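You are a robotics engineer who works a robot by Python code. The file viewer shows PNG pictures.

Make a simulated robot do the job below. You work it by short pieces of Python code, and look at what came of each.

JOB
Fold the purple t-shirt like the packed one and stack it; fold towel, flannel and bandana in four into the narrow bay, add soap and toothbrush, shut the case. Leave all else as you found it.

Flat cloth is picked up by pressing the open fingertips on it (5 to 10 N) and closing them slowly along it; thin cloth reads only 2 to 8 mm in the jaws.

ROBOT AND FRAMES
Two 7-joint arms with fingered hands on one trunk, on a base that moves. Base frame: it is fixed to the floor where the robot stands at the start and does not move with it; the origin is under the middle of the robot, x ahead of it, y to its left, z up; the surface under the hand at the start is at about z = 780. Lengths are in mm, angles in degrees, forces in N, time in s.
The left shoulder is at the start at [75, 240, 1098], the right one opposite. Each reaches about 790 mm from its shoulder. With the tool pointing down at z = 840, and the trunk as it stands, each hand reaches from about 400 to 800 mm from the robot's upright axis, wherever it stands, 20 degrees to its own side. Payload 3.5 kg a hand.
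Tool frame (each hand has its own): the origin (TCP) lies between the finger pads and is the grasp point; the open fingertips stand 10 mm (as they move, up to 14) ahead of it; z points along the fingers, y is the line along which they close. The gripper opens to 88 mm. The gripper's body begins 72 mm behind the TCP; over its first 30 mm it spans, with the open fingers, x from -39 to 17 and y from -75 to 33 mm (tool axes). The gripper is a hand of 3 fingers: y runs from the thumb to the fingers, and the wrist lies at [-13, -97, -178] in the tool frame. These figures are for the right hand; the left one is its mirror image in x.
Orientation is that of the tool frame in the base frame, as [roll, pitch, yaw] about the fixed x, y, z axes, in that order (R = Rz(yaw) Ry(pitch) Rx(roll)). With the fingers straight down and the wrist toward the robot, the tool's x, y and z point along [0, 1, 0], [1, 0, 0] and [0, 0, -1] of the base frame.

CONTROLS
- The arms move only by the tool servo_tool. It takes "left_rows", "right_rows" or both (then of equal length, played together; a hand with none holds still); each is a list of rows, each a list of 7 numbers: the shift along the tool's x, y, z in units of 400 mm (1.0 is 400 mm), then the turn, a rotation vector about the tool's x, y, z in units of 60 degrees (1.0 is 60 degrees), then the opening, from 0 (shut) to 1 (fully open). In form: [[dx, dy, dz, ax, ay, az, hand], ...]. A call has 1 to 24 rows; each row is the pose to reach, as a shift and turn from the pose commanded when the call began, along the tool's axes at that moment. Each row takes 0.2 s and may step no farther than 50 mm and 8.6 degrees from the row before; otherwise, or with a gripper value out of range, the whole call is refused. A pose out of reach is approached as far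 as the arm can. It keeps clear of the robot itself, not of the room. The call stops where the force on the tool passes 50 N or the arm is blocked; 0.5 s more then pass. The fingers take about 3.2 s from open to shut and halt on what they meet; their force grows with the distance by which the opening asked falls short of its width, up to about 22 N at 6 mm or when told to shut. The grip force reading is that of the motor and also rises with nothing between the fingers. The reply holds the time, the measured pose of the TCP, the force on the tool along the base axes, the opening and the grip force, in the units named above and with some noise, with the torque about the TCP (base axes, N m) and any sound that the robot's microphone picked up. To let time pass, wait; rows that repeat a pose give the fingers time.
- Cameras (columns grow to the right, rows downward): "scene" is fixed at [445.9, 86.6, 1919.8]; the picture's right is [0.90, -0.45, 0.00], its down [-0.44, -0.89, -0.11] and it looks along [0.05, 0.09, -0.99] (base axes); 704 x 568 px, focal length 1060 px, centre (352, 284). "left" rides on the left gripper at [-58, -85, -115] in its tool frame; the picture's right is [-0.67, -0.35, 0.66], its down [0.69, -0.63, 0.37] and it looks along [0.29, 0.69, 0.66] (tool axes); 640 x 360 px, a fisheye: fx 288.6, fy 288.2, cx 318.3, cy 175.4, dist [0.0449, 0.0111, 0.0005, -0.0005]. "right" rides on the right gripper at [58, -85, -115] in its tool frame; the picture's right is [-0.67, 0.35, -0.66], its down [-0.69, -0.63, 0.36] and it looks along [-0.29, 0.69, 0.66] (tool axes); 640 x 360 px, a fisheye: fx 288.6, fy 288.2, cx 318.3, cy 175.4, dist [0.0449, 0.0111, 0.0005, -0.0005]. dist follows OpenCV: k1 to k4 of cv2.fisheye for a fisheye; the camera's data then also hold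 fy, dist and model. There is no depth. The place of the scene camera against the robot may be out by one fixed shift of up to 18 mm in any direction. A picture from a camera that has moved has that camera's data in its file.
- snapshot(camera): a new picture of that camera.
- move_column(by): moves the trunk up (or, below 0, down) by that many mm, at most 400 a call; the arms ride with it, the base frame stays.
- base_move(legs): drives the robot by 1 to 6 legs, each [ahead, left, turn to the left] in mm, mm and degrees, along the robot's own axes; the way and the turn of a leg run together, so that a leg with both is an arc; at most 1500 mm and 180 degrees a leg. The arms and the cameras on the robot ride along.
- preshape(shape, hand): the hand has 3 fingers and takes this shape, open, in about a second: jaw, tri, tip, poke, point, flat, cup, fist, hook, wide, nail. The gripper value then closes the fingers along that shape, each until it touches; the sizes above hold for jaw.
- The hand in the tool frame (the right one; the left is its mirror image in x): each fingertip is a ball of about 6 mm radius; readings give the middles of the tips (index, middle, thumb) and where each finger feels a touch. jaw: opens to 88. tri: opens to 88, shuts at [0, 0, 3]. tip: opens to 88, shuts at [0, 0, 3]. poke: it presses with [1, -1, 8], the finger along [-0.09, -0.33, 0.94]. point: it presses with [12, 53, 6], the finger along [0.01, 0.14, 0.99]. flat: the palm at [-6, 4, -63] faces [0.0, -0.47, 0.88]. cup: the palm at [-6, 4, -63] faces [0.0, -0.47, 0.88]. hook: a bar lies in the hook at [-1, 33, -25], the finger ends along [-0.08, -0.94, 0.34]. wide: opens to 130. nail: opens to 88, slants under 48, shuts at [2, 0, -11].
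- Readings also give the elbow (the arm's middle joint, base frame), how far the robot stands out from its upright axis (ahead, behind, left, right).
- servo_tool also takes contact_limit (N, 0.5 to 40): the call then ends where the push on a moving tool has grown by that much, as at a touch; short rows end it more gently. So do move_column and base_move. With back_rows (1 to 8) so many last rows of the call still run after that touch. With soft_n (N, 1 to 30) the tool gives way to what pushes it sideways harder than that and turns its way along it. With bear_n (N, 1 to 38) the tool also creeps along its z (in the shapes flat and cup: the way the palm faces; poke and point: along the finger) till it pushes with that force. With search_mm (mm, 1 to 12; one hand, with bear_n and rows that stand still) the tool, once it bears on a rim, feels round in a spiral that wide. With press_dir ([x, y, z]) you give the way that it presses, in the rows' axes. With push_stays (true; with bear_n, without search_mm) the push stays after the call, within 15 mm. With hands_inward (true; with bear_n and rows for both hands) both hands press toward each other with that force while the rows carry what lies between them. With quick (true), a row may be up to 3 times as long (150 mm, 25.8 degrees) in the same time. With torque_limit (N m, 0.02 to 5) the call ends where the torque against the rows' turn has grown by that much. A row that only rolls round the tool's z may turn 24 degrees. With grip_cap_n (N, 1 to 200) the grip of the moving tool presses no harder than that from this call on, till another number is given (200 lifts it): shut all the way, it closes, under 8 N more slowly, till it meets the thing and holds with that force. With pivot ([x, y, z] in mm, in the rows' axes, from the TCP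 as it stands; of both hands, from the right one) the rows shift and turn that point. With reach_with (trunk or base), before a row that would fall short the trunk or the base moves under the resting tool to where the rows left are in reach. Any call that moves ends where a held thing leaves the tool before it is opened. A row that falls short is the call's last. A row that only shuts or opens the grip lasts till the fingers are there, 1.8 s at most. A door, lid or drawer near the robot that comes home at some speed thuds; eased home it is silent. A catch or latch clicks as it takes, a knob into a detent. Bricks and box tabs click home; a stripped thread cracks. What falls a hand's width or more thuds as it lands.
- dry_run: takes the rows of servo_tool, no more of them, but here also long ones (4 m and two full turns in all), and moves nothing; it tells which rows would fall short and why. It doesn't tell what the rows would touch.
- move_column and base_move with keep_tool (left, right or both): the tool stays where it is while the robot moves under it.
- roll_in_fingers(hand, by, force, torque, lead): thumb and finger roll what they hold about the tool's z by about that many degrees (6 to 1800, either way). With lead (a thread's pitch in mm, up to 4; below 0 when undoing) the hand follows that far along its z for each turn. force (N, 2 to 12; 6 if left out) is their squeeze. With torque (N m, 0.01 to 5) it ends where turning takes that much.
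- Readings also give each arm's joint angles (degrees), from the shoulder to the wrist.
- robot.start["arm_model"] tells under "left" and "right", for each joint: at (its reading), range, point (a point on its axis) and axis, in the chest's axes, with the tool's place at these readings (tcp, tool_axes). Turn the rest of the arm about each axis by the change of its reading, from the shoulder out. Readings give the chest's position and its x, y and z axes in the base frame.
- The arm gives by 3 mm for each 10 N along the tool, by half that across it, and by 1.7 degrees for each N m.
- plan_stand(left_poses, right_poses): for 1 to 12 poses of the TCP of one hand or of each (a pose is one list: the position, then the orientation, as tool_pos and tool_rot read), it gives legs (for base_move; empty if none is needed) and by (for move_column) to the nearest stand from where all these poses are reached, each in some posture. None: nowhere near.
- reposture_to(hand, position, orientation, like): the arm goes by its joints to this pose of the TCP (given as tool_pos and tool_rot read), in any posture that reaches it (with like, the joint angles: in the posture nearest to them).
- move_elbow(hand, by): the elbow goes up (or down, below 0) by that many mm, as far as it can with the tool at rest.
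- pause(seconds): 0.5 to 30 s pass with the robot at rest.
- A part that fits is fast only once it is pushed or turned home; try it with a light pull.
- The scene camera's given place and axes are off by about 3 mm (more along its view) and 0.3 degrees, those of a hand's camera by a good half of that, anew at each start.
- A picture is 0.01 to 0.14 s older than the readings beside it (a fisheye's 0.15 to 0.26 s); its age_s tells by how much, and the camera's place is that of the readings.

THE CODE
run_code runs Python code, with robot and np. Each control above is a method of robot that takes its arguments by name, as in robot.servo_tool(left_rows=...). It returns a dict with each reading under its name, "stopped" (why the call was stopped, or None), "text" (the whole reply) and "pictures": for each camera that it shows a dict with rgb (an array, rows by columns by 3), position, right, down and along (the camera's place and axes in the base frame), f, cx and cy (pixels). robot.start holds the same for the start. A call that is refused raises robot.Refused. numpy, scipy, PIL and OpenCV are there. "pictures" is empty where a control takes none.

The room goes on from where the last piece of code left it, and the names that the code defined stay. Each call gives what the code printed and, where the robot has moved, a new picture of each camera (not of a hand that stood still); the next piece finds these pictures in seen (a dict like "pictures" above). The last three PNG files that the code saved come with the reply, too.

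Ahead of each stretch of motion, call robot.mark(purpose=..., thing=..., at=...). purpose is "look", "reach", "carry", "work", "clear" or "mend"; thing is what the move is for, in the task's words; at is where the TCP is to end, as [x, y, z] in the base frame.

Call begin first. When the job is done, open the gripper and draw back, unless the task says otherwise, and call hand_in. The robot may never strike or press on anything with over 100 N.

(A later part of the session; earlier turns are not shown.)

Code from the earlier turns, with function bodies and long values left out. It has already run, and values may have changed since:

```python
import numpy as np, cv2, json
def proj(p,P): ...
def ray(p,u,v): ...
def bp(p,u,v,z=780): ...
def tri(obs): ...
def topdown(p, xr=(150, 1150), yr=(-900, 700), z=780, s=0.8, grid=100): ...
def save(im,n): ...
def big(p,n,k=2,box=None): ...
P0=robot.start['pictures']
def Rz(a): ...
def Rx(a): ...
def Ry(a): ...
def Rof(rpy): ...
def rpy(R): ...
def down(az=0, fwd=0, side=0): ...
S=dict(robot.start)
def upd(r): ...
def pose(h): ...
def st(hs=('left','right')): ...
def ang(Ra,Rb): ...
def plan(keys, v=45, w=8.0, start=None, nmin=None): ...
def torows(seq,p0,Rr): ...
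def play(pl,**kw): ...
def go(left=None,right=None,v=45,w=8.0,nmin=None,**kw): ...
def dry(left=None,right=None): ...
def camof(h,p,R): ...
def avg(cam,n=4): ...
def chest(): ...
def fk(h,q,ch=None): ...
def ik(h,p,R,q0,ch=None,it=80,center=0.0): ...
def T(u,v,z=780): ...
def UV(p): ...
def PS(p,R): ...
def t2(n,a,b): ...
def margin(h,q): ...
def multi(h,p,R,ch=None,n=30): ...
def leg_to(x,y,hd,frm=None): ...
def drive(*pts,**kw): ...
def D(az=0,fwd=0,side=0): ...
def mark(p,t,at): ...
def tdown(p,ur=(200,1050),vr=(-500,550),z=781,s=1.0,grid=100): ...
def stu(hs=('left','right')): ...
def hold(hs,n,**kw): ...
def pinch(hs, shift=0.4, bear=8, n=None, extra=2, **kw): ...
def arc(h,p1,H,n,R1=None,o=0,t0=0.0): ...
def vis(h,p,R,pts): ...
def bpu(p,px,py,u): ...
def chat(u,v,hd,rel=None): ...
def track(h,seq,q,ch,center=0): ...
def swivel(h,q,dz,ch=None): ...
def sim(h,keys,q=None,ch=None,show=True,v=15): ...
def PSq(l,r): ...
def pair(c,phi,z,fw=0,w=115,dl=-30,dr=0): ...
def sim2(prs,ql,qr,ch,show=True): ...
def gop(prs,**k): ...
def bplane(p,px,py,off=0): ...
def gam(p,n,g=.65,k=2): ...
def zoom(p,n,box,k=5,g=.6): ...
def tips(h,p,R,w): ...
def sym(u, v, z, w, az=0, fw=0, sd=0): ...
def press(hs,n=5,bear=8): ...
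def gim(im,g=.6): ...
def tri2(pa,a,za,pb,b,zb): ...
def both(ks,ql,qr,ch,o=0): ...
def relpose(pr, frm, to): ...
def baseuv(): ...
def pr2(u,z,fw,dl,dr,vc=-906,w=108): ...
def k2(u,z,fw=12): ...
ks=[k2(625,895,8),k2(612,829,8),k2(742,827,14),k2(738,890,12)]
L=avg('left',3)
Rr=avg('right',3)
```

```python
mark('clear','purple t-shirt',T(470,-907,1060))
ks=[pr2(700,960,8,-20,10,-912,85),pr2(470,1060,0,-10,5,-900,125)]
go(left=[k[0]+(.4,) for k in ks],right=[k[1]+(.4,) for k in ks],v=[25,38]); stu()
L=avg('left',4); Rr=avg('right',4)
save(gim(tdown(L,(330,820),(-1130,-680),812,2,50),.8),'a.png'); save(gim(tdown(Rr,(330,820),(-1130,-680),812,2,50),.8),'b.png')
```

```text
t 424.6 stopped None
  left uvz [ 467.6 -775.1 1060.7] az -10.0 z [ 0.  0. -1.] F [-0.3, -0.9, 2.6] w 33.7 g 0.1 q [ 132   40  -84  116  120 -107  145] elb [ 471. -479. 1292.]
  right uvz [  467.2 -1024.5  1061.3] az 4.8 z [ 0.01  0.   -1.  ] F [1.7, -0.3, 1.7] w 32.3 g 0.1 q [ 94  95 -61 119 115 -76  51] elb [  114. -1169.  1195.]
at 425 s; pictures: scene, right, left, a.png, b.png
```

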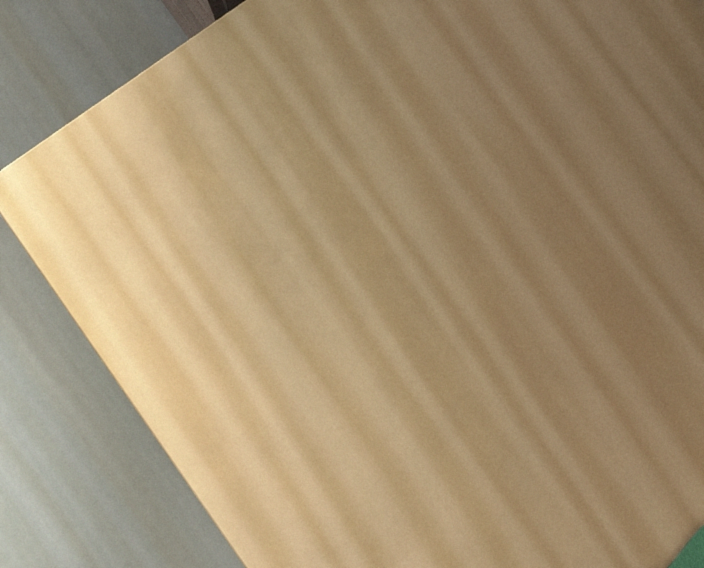

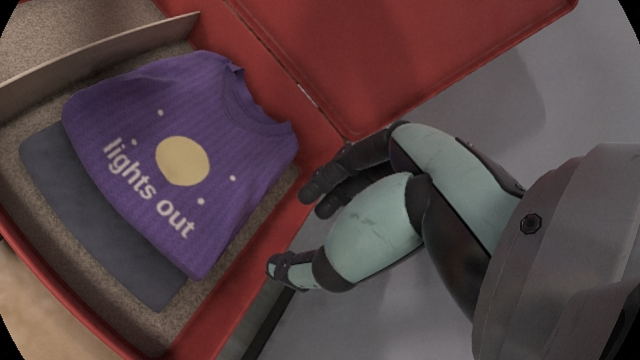

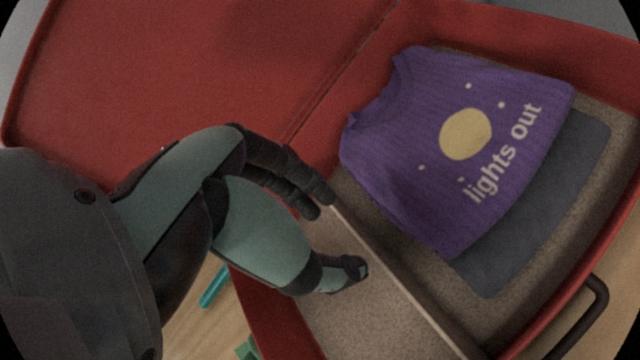

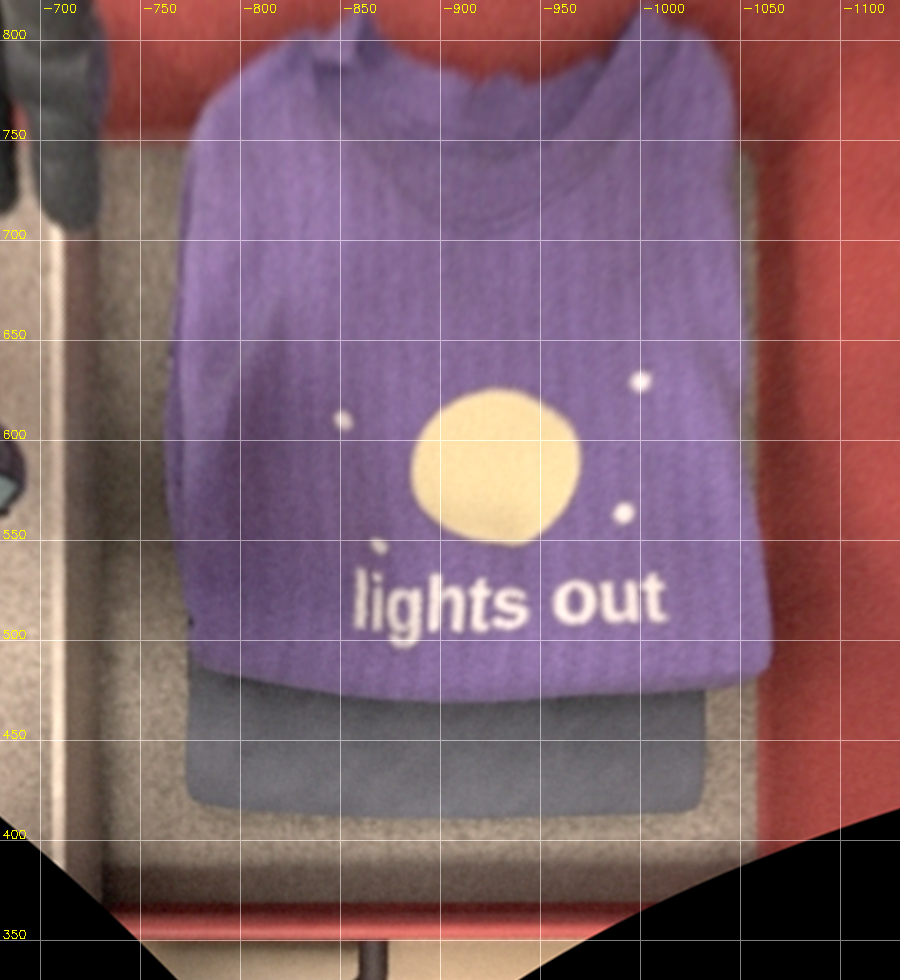

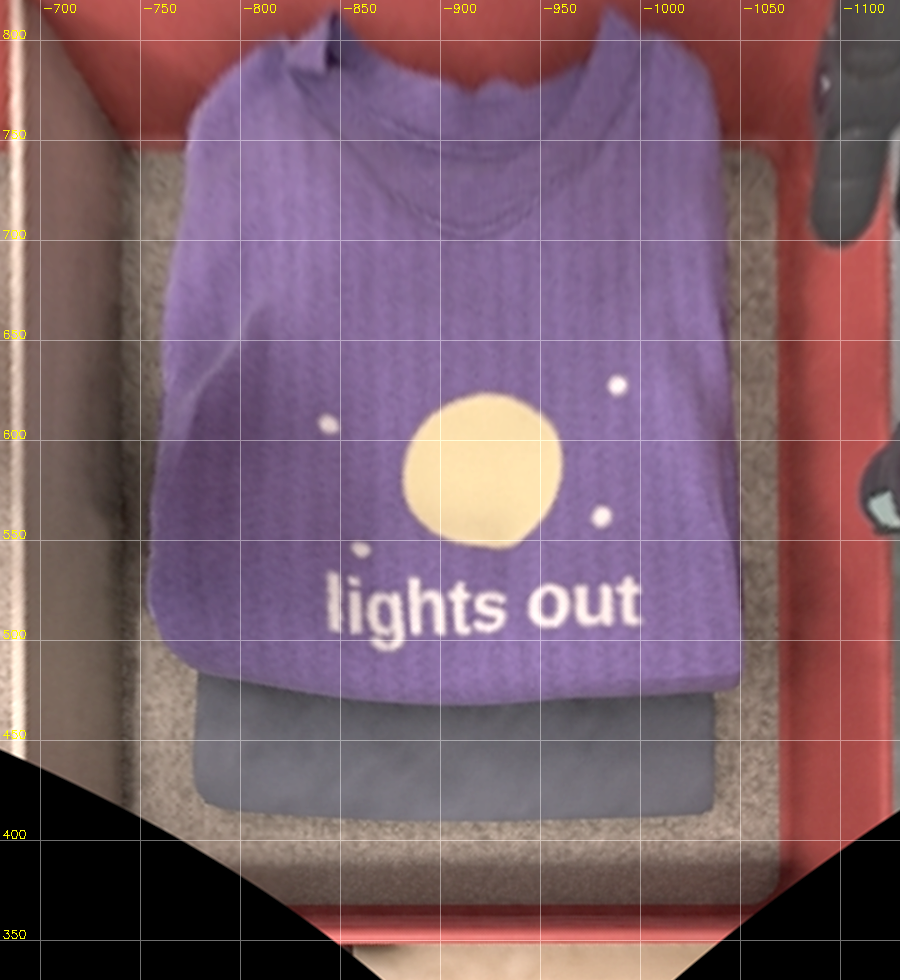

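```python
def t2(a,b,z=812): return tri2(L,a,z,Rr,b,z)
print(t2((610,-851),(608,-844))); print(t2((547,-869),(545,-860))); print(t2((563,-992),(561,-980))); print(t2((629,-1000),(627,-989)))
print('grey',t2((419,-777),(418,-782)),t2((415,-1027),(414,-1034)))
print('collar',t2((815,-860),(813,-847)),t2((815,-1000),(815,-984)))
def k3(u,z,fw): return (pr2(u+2,z,fw,-10,0,-912,97)[0],pr2(u-2,z,fw,-10,0,-912,97)[1])
ql,qr=both([k3(490,870,5),k3(490,818,5),k3(432,828,-15),k3(445,950,-8)],S['left_joint angles'],S['right_joint angles'],None)
```

```text
(array([ 598.8, -849.5,  827.9]), array([0.7, 0.7]))
(array([ 536.7, -866.1,  832. ]), array([0.8, 0.8]))
(array([ 548.9, -979.5,  837.6]), array([0.7, 0.7]))
(array([ 611.7, -988. ,  835.4]), array([0.7, 0.7]))
grey (array([ 419.9, -775.7,  800. ]), array([0.6, 0.6])) (array([  416.4, -1036.8,   794.8]), array([0.6, 0.6]))
collar (array([ 780.1, -856.7,  840.1]), array([0.5, 0.5])) (array([ 774.2, -983. ,  845.8]), array([0.1, 0.1]))
  left [ 492. -815.  870.] q [ 112.   22.  -98.  108.   88. -103.  156.] err 0 elb [ 500. -555. 1165.] minz 1165 wr [ 383. -786. 1039.]
  left [ 492. -815.  818.] q [ 106.   19. -102.  105.   81. -101.  157.] err 0 elb [ 500. -563. 1127.] minz 1127 wr [ 383. -786.  987.]
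  left [ 434. -815.  828.] q [104.  23. -93. 107.  93. -92. 147.] err 0 elb [ 509. -544. 1124.] minz 1124 wr [ 390. -786. 1024.]
  left [ 447. -815.  950.] q [ 120.   28.  -88.  110.  109. -100.  148.] err 0 elb [ 494. -534. 1218.] minz 1135 wr [ 379. -786. 1139.]
  right [  488. -1009.   870.] q [ 70.  84. -70. 124.  63. -55.  74.] err 0 elb [  148. -1180.  1114.] minz 1114 wr [  376. -1022.  1039.]
  right [  488. -1009.   818.] q [ 64.  79. -71. 121.  52. -52.  76.] err 0 elb [  154. -1178.  1083.] minz 1083 wr [  376. -1022.   987.]
  right [  430. -1009.   828.] q [ 74.  82. -77. 122.  84. -66.  66.] err 0 elb [  159. -1177.  1117.] minz 1092 wr [  382. -1022.  1025.]
  right [  443. -1009.   950.] q [ 86.  91. -70. 127. 100. -72.  65.] err 0 elb [  131. -1176.  1169.] minz 1124 wr [  372. -1022.  1140.]
at 425 s; pictures: none, as the robot has not moved
```

```python
mark('mend','purple t-shirt',T(489,-912,816))
ks=[k3(487,875,5),k3(489,816,5)]
go(left=[k[0]+(.42,) for k in ks],right=[k[1]+(.42,) for k in ks],v=[35,15]); stu()
k=k3(480,816,5)
go(left=[k[0]+(0,)],right=[k[1]+(0,)],nmin=[8]); hold(['left','right'],1); stu()
mark('mend','purple t-shirt',T(432,-912,826))
gop([k3(472,828,1),k3(434,828,-14)],v=10); stu()
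L=avg('left',4); Rr=avg('right',4); gam(L,'a.png',.7); gam(Rr,'b.png',.7)
```

```text
t 427.1 stopped None
  left uvz [ 491.3 -815.1  819.2] az -9.9 z [ 0.09  0.01 -1.  ] F [-2.0, -1.8, 12.8] w 36.7 g 0.1 q [ 108   18 -102  105   82 -101  158] elb [ 499. -564. 1131.]
  right uvz [  485.7 -1008.3   820.3] az 0.3 z [ 0.09  0.02 -1.  ] F [0.0, -1.8, 13.3] w 35.7 g 0.1 q [ 63  80 -71 122  52 -52  76] elb [  151. -1177.  1087.]
t 430.0 stopped None
  left uvz [ 482.3 -816.6  818.9] az -10.3 z [ 0.1   0.01 -1.  ] F [2.2, -3.7, 18.6] w 12.6 g 22.0 q [ 108   17 -102  105   82 -102  160] elb [ 496. -570. 1131.]
  right uvz [  479.5 -1007.3   820.4] az 0.1 z [ 0.1   0.02 -1.  ] F [3.4, 3.9, 21.7] w 13.9 g 22.1 q [ 62  81 -70 123  50 -51  78] elb [  146. -1178.  1087.]
t 431.8 stopped None
  left uvz [ 437.  -813.9  824.7] az -10.4 z [-0.24 -0.04 -0.97] F [1.3, -2.7, 7.8] w 10.9 g 22.1 q [105  22 -94 107  93 -92 148] elb [ 508. -543. 1125.]
  right uvz [  433.4 -1010.5   825. ] az -0.1 z [-0.24 -0.04 -0.97] F [4.3, 0.6, 13.1] w 9.2 g 21.8 q [ 73  83 -76 122  83 -66  66] elb [  157. -1176.  1115.]
at 432 s; pictures: scene, right, left, a.png, b.png
```

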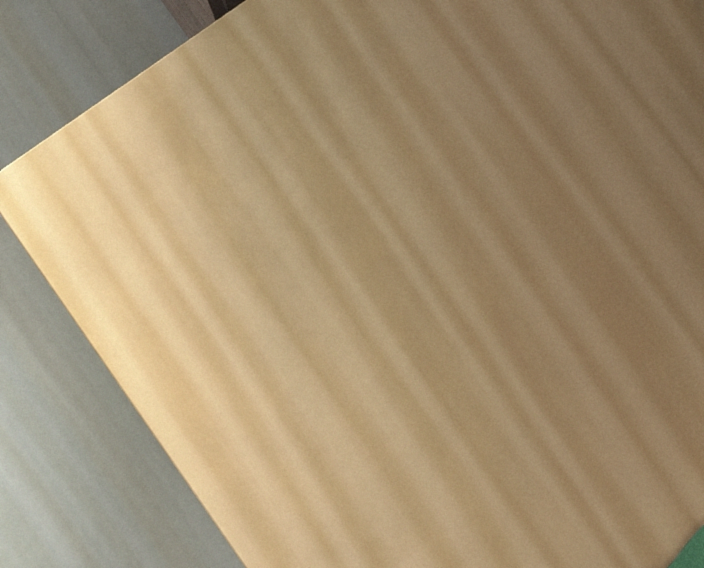

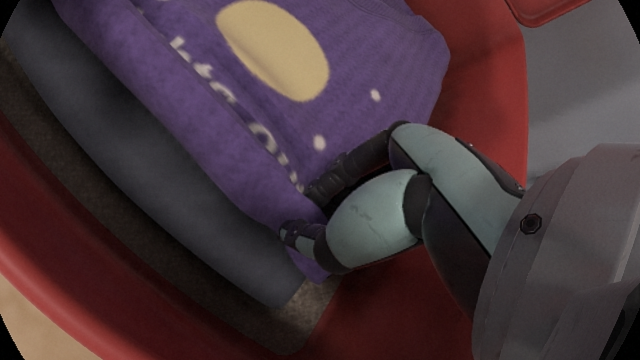

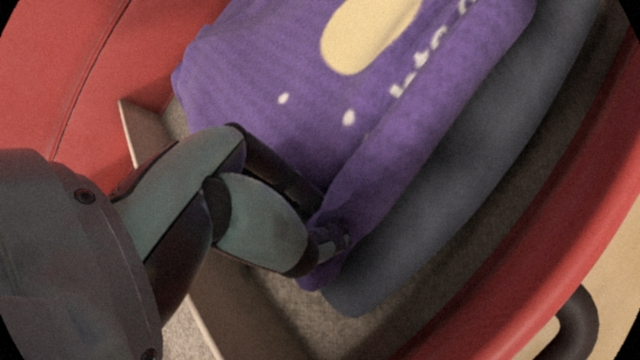

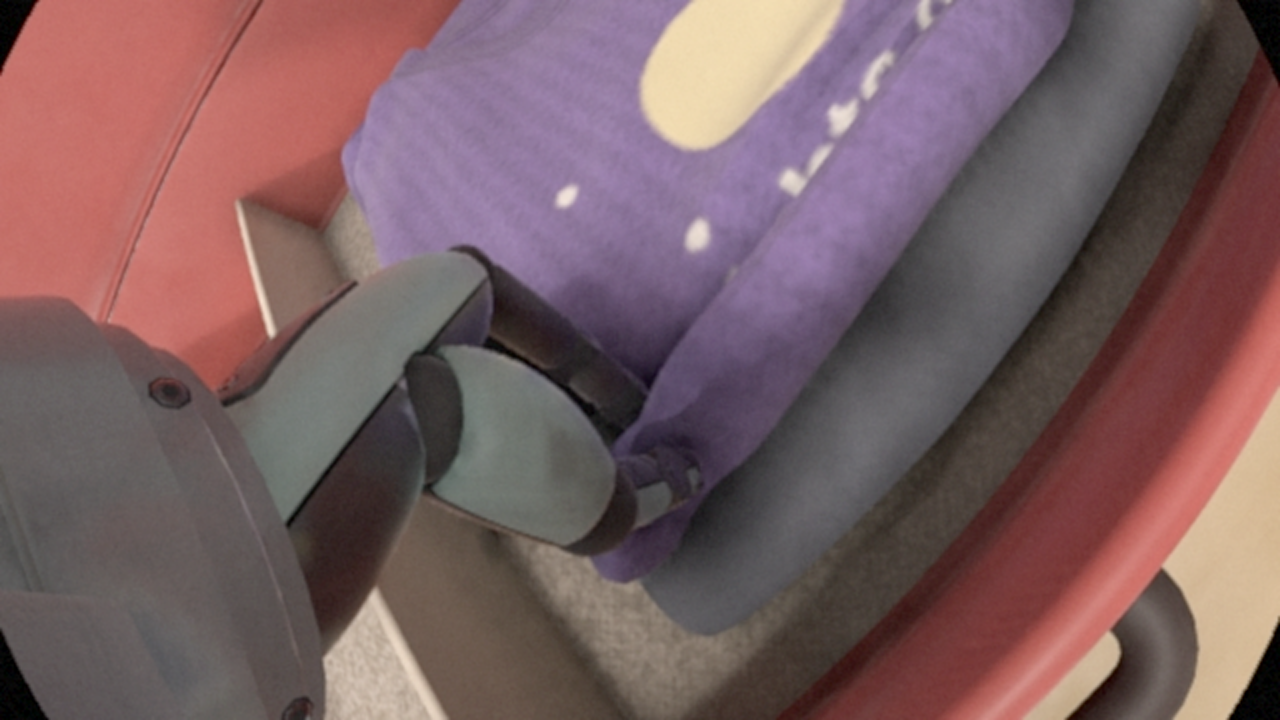

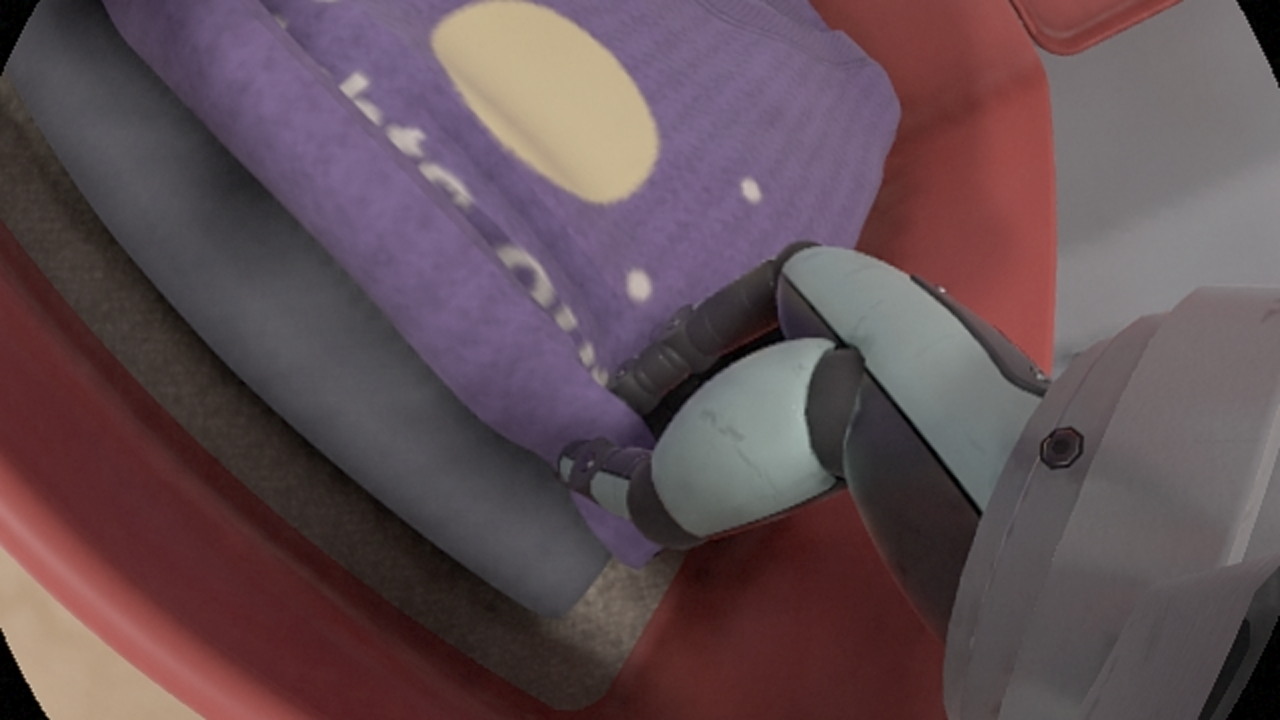

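```python
for n,a,b in [('dot1',(697,235),(322,-5)),('dot2',(567,196),None)]:
    pass
print('grey corners',UV(bp(L,708/2,632/2,795)).round(),UV(bp(Rr,555/2,615/2,795)).round())
print('grey edge',UV(bp(L,1000/2,365/2,795)).round(),UV(bp(Rr,250/2,385/2,795)).round())
print('dots',UV(bp(L,697/2,235/2,830)).round(),UV(bp(L,567/2,196/2,828)).round(),UV(bp(Rr,638/2,285/2,835)).round(),UV(bp(Rr,751/2,190/2,833)).round())
print('collar tips',UV(bp(L,415/2,50/2,828)).round(),UV(bp(Rr,838/2,30/2,828)).round(),'hem',UV(bp(L,343/2,158/2,818)).round(),UV(bp(Rr,900/2,110/2,820)).round())
save(gim(tdown(L,(330,820),(-1130,-680),815,2,50),.8),'a.png'); save(gim(tdown(Rr,(330,820),(-1130,-680),815,2,50),.8),'b.png')
```

```text
grey corners [ 401. -776.  795.] [  394. -1038.   795.]
grey edge [ 388. -890.  795.] [ 389. -928.  795.]
dots [ 468. -866.  830.] [ 522. -853.  828.] [ 471. -985.  835.] [ 537. -996.  833.]
collar tips [ 705. -869.  828.] [ 698. -984.  828.] hem [ 730. -790.  818.] [  724. -1049.   820.]
at 432 s; pictures: a.png, b.png
```

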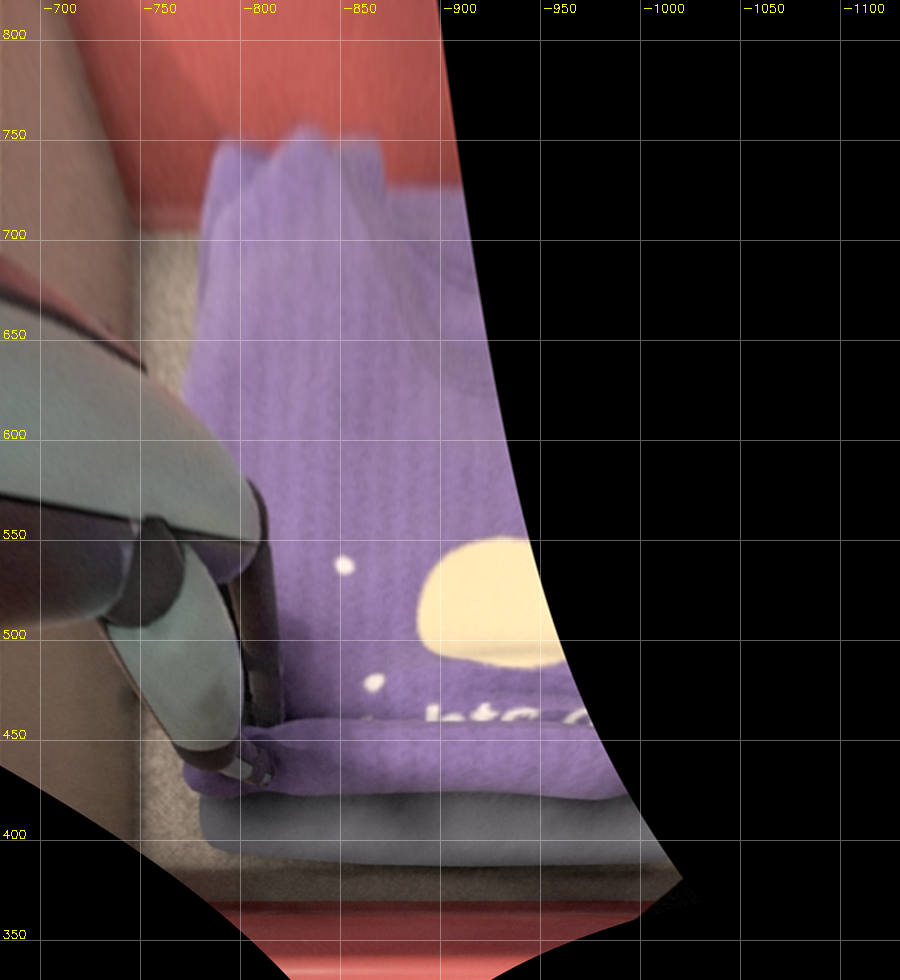

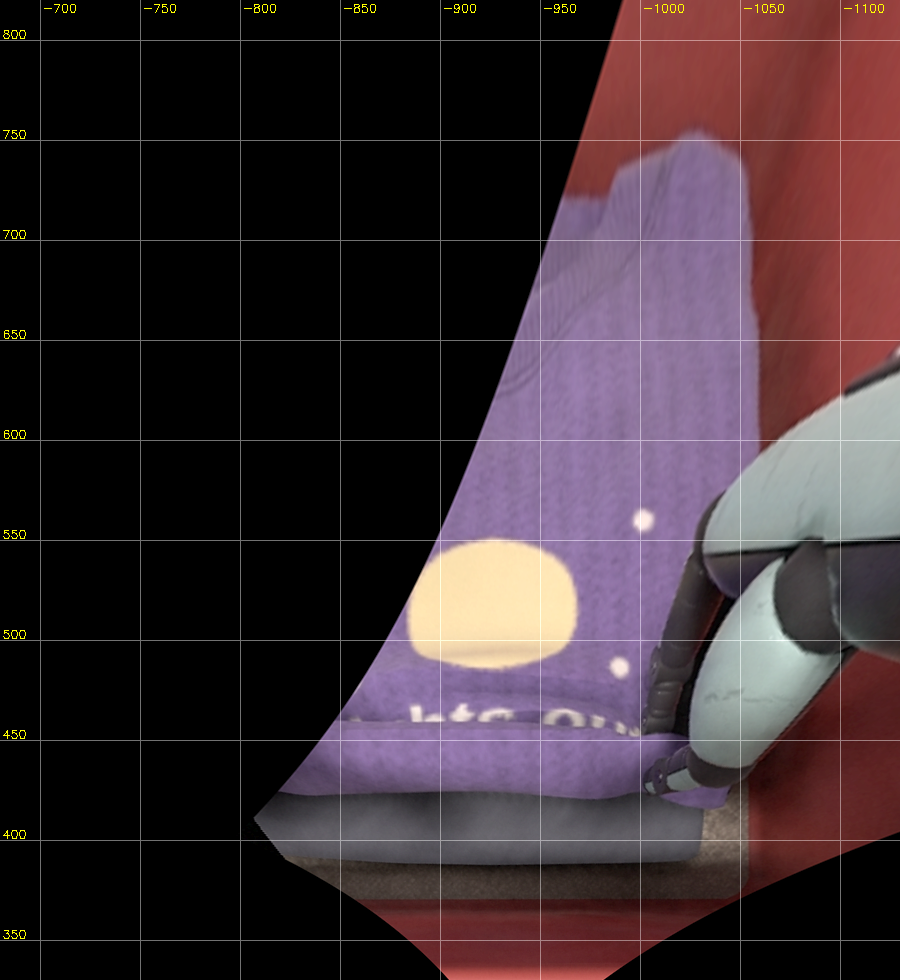

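```python
mark('clear','purple t-shirt',T(440,-912,1040))
gop([k3(427,835,-11)],v=10)
ks=[k3(419,836,-11),k3(408,868,-10),k3(440,1040,0)]
go(left=[k[0]+(.33,) for k in ks],right=[k[1]+(.33,) for k in ks],v=[10,11,35],nmin=[5,3,4]); stu()
L=avg('left',4); Rr=avg('right',4)
save(gim(tdown(L,(330,820),(-1130,-680),820,2,50),.8),'a.png'); save(gim(tdown(Rr,(330,820),(-1130,-680),820,2,50),.8),'b.png')
```

```text
t 436.8 stopped None
  left uvz [ 441.6 -815.  1039.8] az -10.3 z [-0. -0. -1.] F [-1.6, -1.0, 0.5] w 27.2 g 0.1 q [ 133   31  -84  111  120 -108  149] elb [ 464. -527. 1281.]
  right uvz [  438.  -1008.3  1039.6] az 0.1 z [-0.   -0.01 -1.  ] F [1.8, -0.7, 0.0] w 27.9 g 0.0 q [ 96  99 -65 129 109 -75  63] elb [   95. -1169.  1198.]
at 437 s; pictures: scene, right, left, a.png, b.png
```

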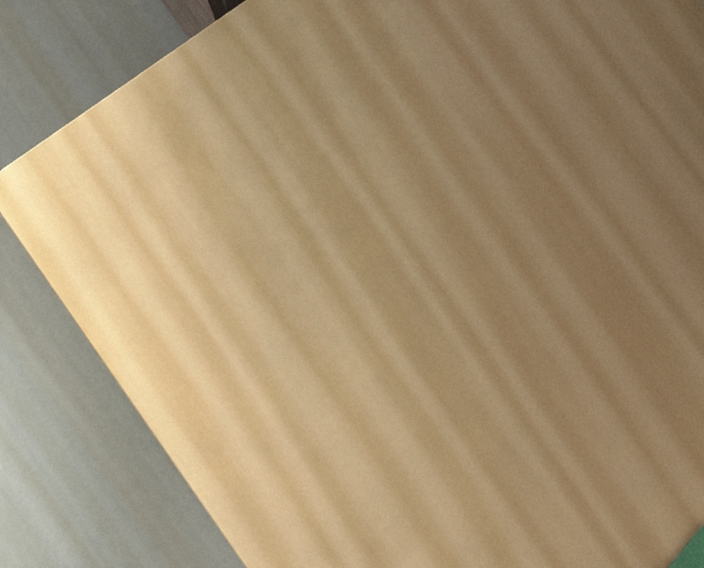

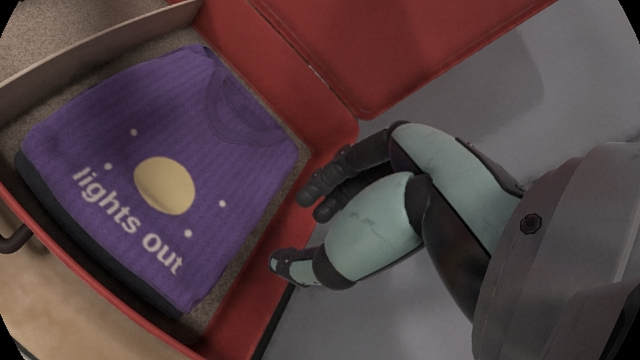

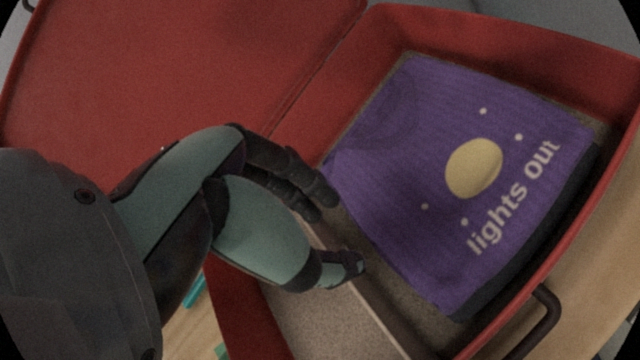

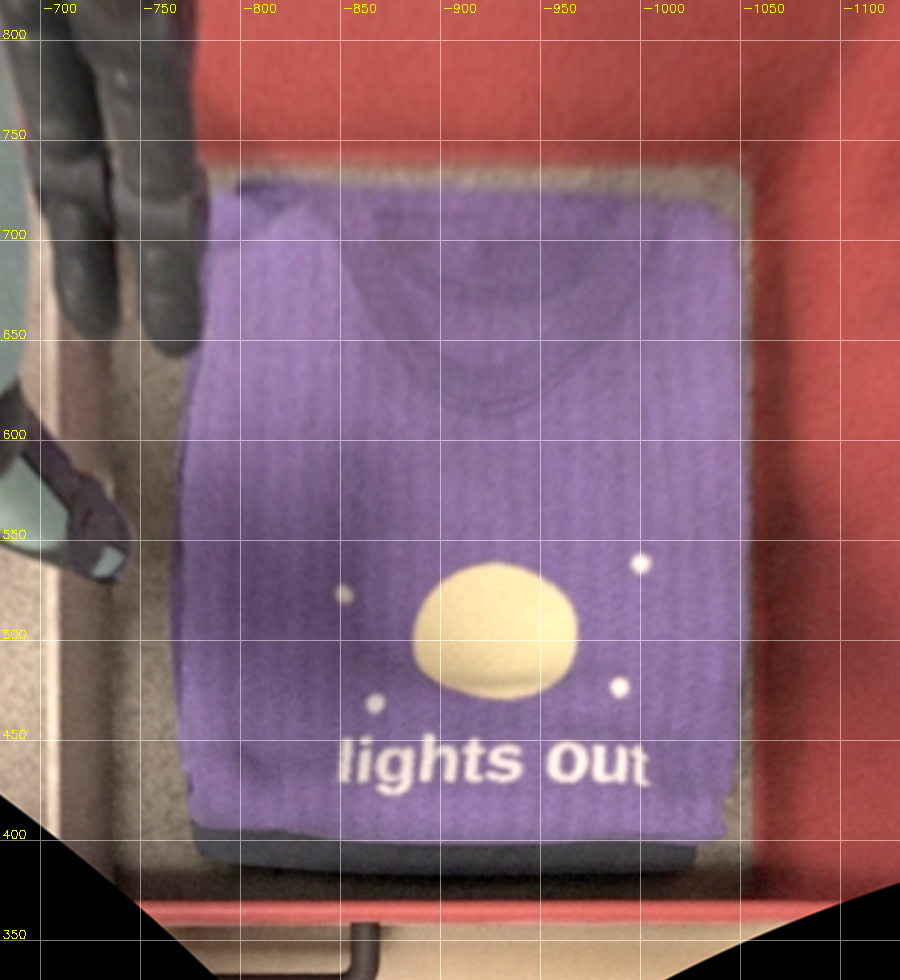

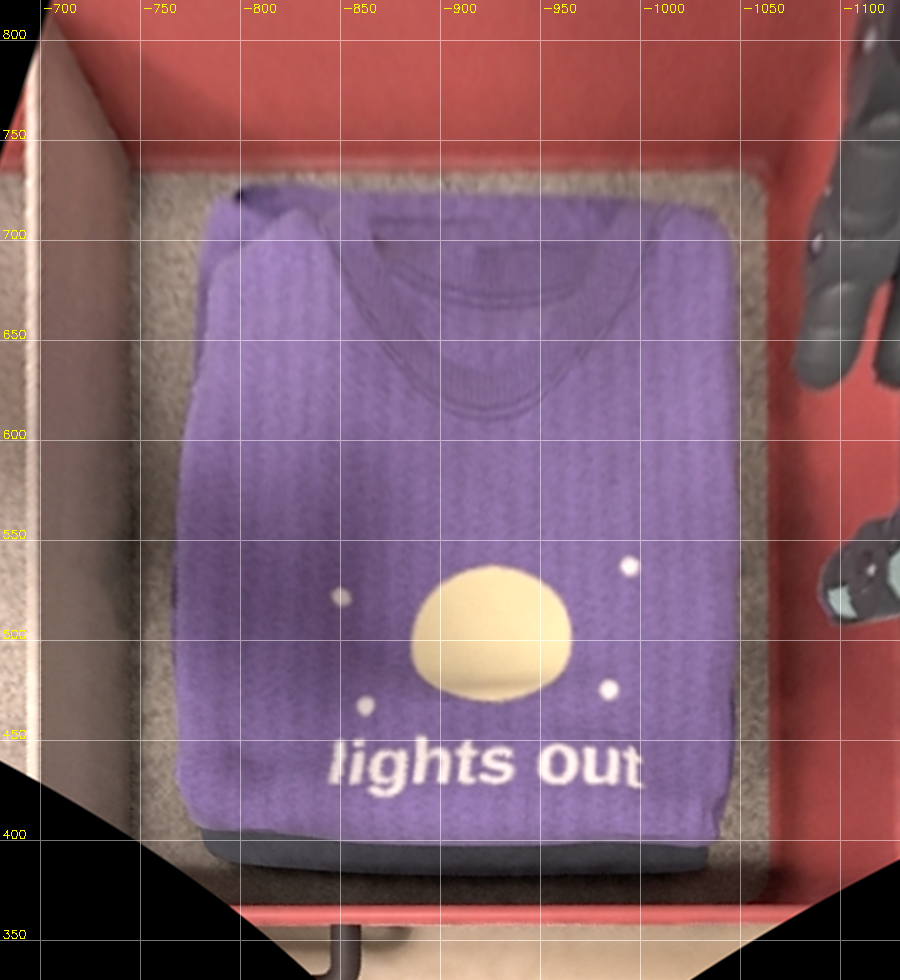

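```python
SH_L,SH_R=L,Rr
B=baseuv(); B2=(-40,-570,-90)
def rel(B,x,y,z,az=0,fw=0,sd=0):
    a=np.radians(B[2]); return (T(B[0]+x*np.cos(a)-y*np.sin(a),B[1]+x*np.sin(a)+y*np.cos(a),z),D(B[2]+az,fw,sd))
ks=[(rel(B,450,140,1020,-5),rel(B,450,-140,1020,5))]
both(ks,S['left_joint angles'],S['right_joint angles'],None)
mark('reach','towel',T(-40,-1020,1020))
go(left=[k[0]+(.45,) for k in ks],right=[k[1]+(.45,) for k in ks],v=40)
drive(B2); stu()
L=avg('left',4); Rr=avg('right',4); gam(L,'a.png',.8); gam(Rr,'b.png',.8)
```

```text
left [ 546. -621. 1020.] q [106.  76. -73. 134. 102. -95. 110.] err 0 elb [ 474. -286. 1204.] minz 1205 wr [ 460. -573. 1198.]
  right [ 464. -889. 1020.] q [107.  72. -73. 133. 102. -97. 112.] err 0 elb [  230. -1134.  1203.] minz 1195 wr [ 367. -882. 1198.]
base uv [ -45.8 -568.8] -88.3 None
t 442.4 stopped None
  left uvz [  114.9 -1016.7  1020.7] az -92.7 z [ 0.01 -0.   -1.  ] F [-0.6, 1.9, 1.6] w 38.8 g 0.0 q [108  76 -74 135 103 -95 111] elb [ 408. -841. 1209.]
  right uvz [ -166.1 -1028.   1020.4] az -82.7 z [ 0. -0. -1.] F [0.1, -1.1, 1.3] w 38.4 g 0.0 q [107  73 -72 134 103 -97 112] elb [-474. -882. 1205.]
at 442 s; pictures: scene, right, left, a.png, b.png
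```

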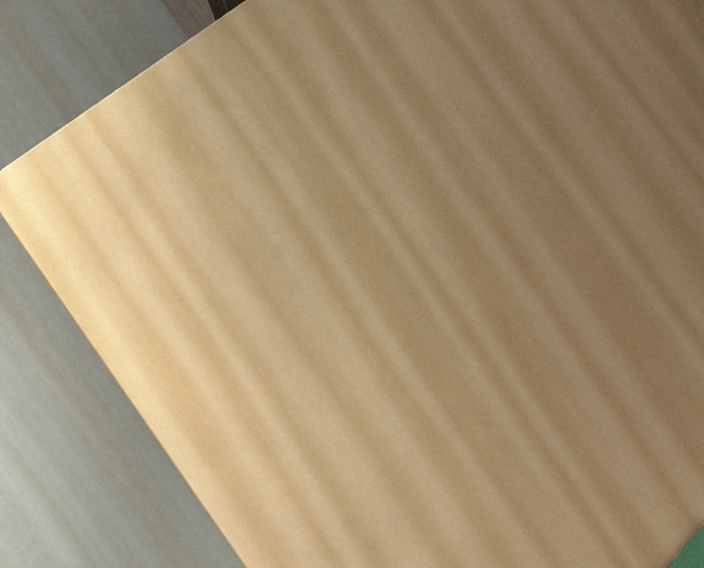

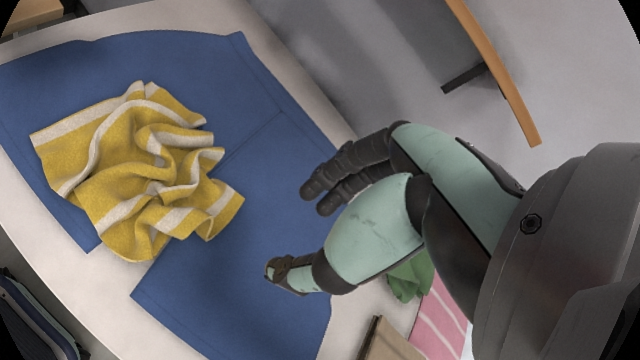

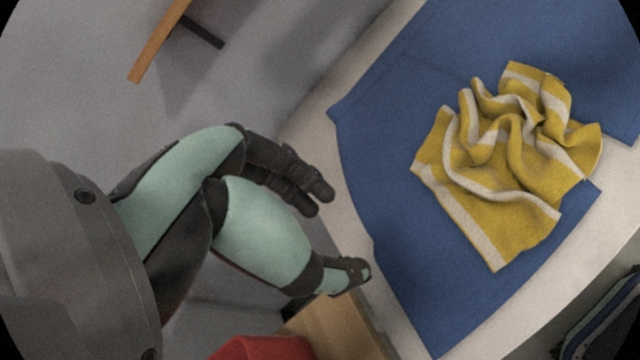

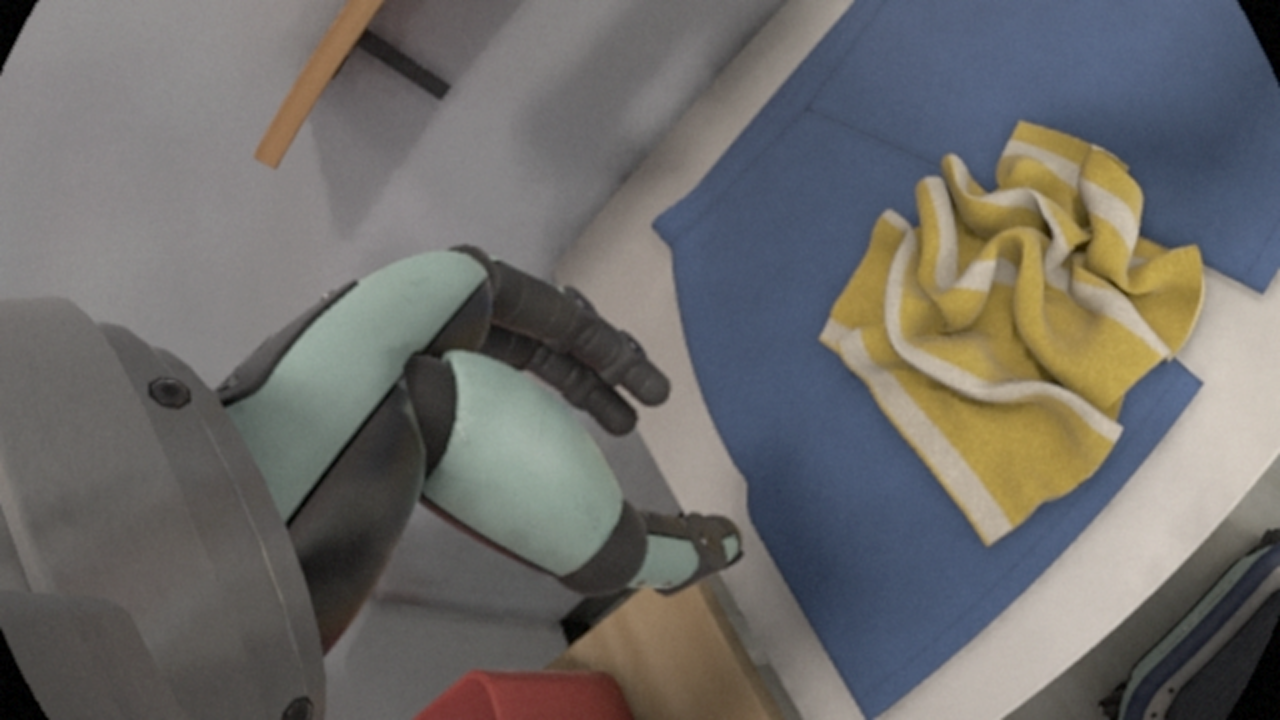

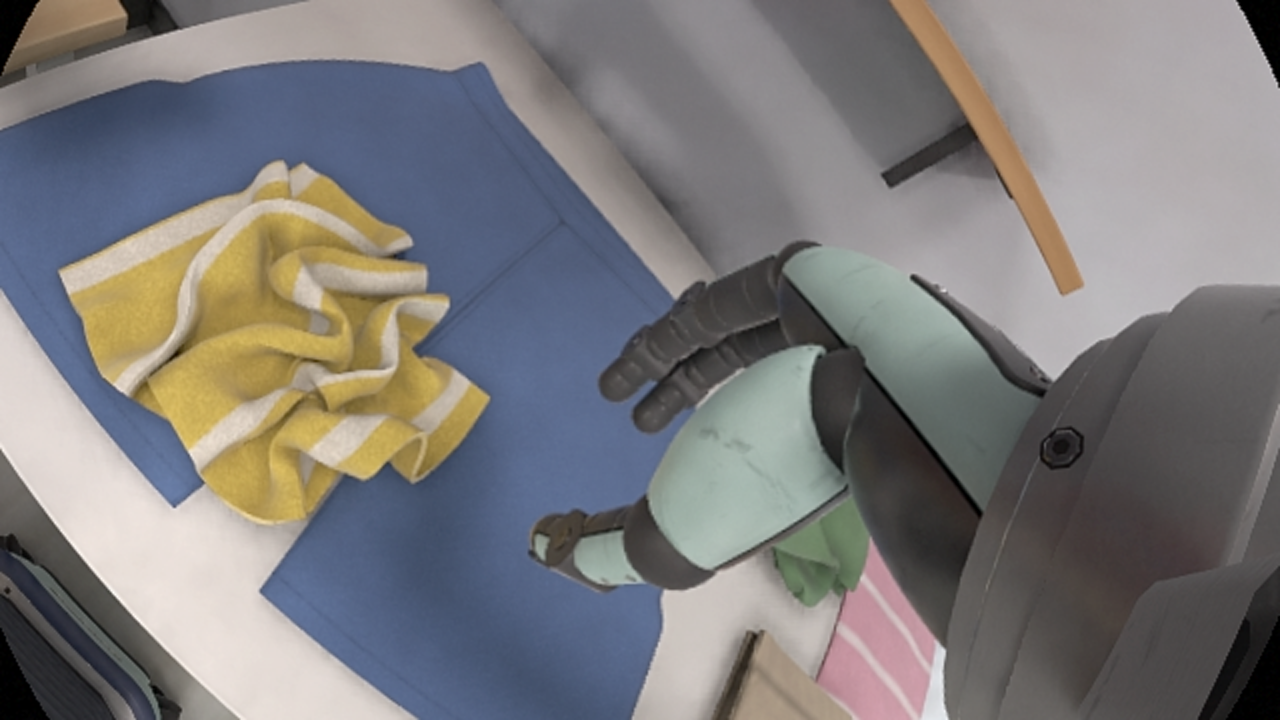

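```python
zoom(Rr,'a.png',(330,230,520,360),6,0.8)
for n,a,b in [('c1',(990,545),(58,270)),('c2',(820,340),(305,163)),('c3',(1022,121),(489,397)),('shorts1',(1202,383),(177,506)),('shorts2',(653,224),(485,63)),('shorts3',(1262,293),(262,591))]:
    X,res=tri([(L,a[0]/2,a[1]/2),(Rr,b[0]/2,b[1]/2)]); print(n,UV(X).round(),res)
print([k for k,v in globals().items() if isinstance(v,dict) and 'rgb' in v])
save(gim(tdown(Rr,(-700,300),(-1600,-850),725,1.1,100),.8),'b.png')
```

```text
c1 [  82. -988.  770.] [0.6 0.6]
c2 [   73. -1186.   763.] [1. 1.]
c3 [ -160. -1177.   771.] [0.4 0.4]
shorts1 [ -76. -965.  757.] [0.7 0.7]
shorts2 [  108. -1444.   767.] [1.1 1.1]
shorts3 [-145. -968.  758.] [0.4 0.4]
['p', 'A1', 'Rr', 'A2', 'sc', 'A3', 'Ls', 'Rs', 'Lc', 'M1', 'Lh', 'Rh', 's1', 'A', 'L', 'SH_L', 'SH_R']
at 442 s; pictures: a.png, b.png
```

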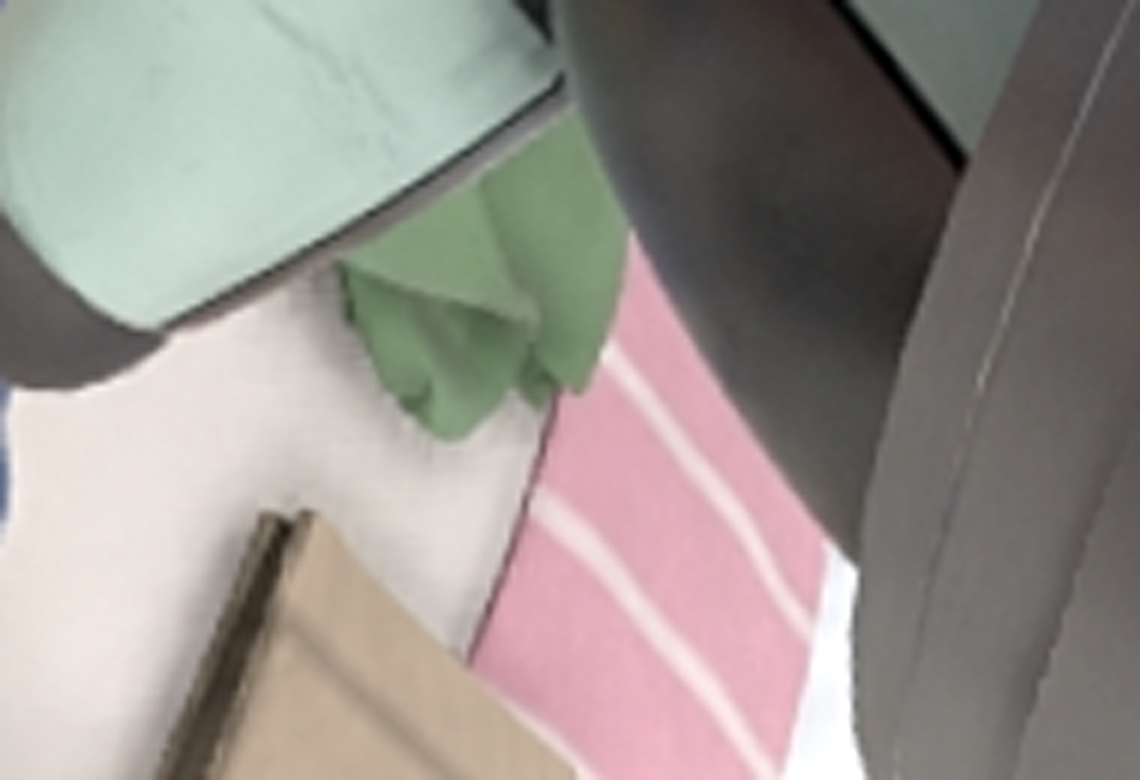

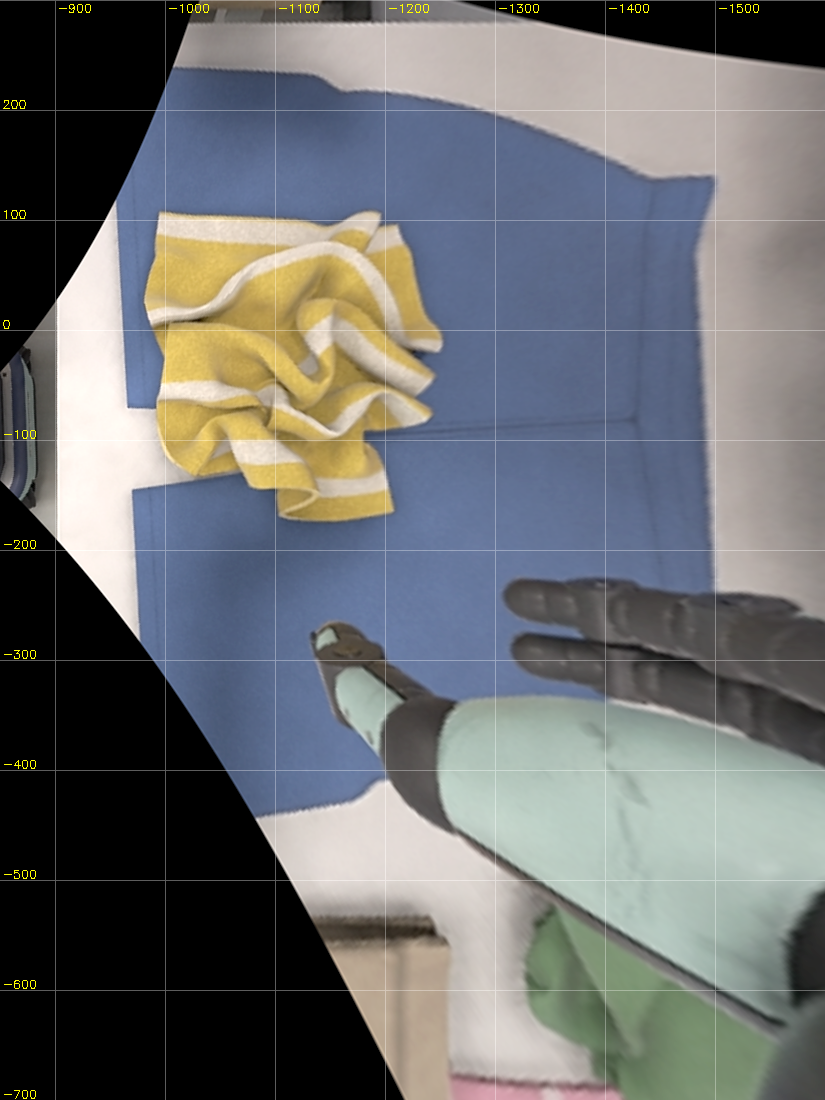

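```python
print(type(P0), list(P0.keys()))
ims=[]
for n in ['A1','A2','A3','Ls','Rs','Lc','M1','Lh','Rh']:
    p=globals()[n]; im=p['rgb']
    if im.shape[0]!=360: continue
    im=gim(im,.8).copy(); cv2.putText(im,n+str(UV(p['position']).round()),(5,20),0,.6,(255,255,0),2); ims.append(im)
for k in P0:
    p=P0[k]
    if p['rgb'].shape[0]==360:
        im=gim(p['rgb'],.8).copy(); cv2.putText(im,'P0'+k,(5,20),0,.6,(255,255,0),2); ims.append(im)
while len(ims)%2: ims.append(ims[-1]*0)
save(np.vstack([np.hstack(ims[i:i+2]) for i in range(0,len(ims),2)]),'a.png')
```

```text
<class 'dict'> ['scene', 'right', 'left']
at 442 s; pictures: a.png
```

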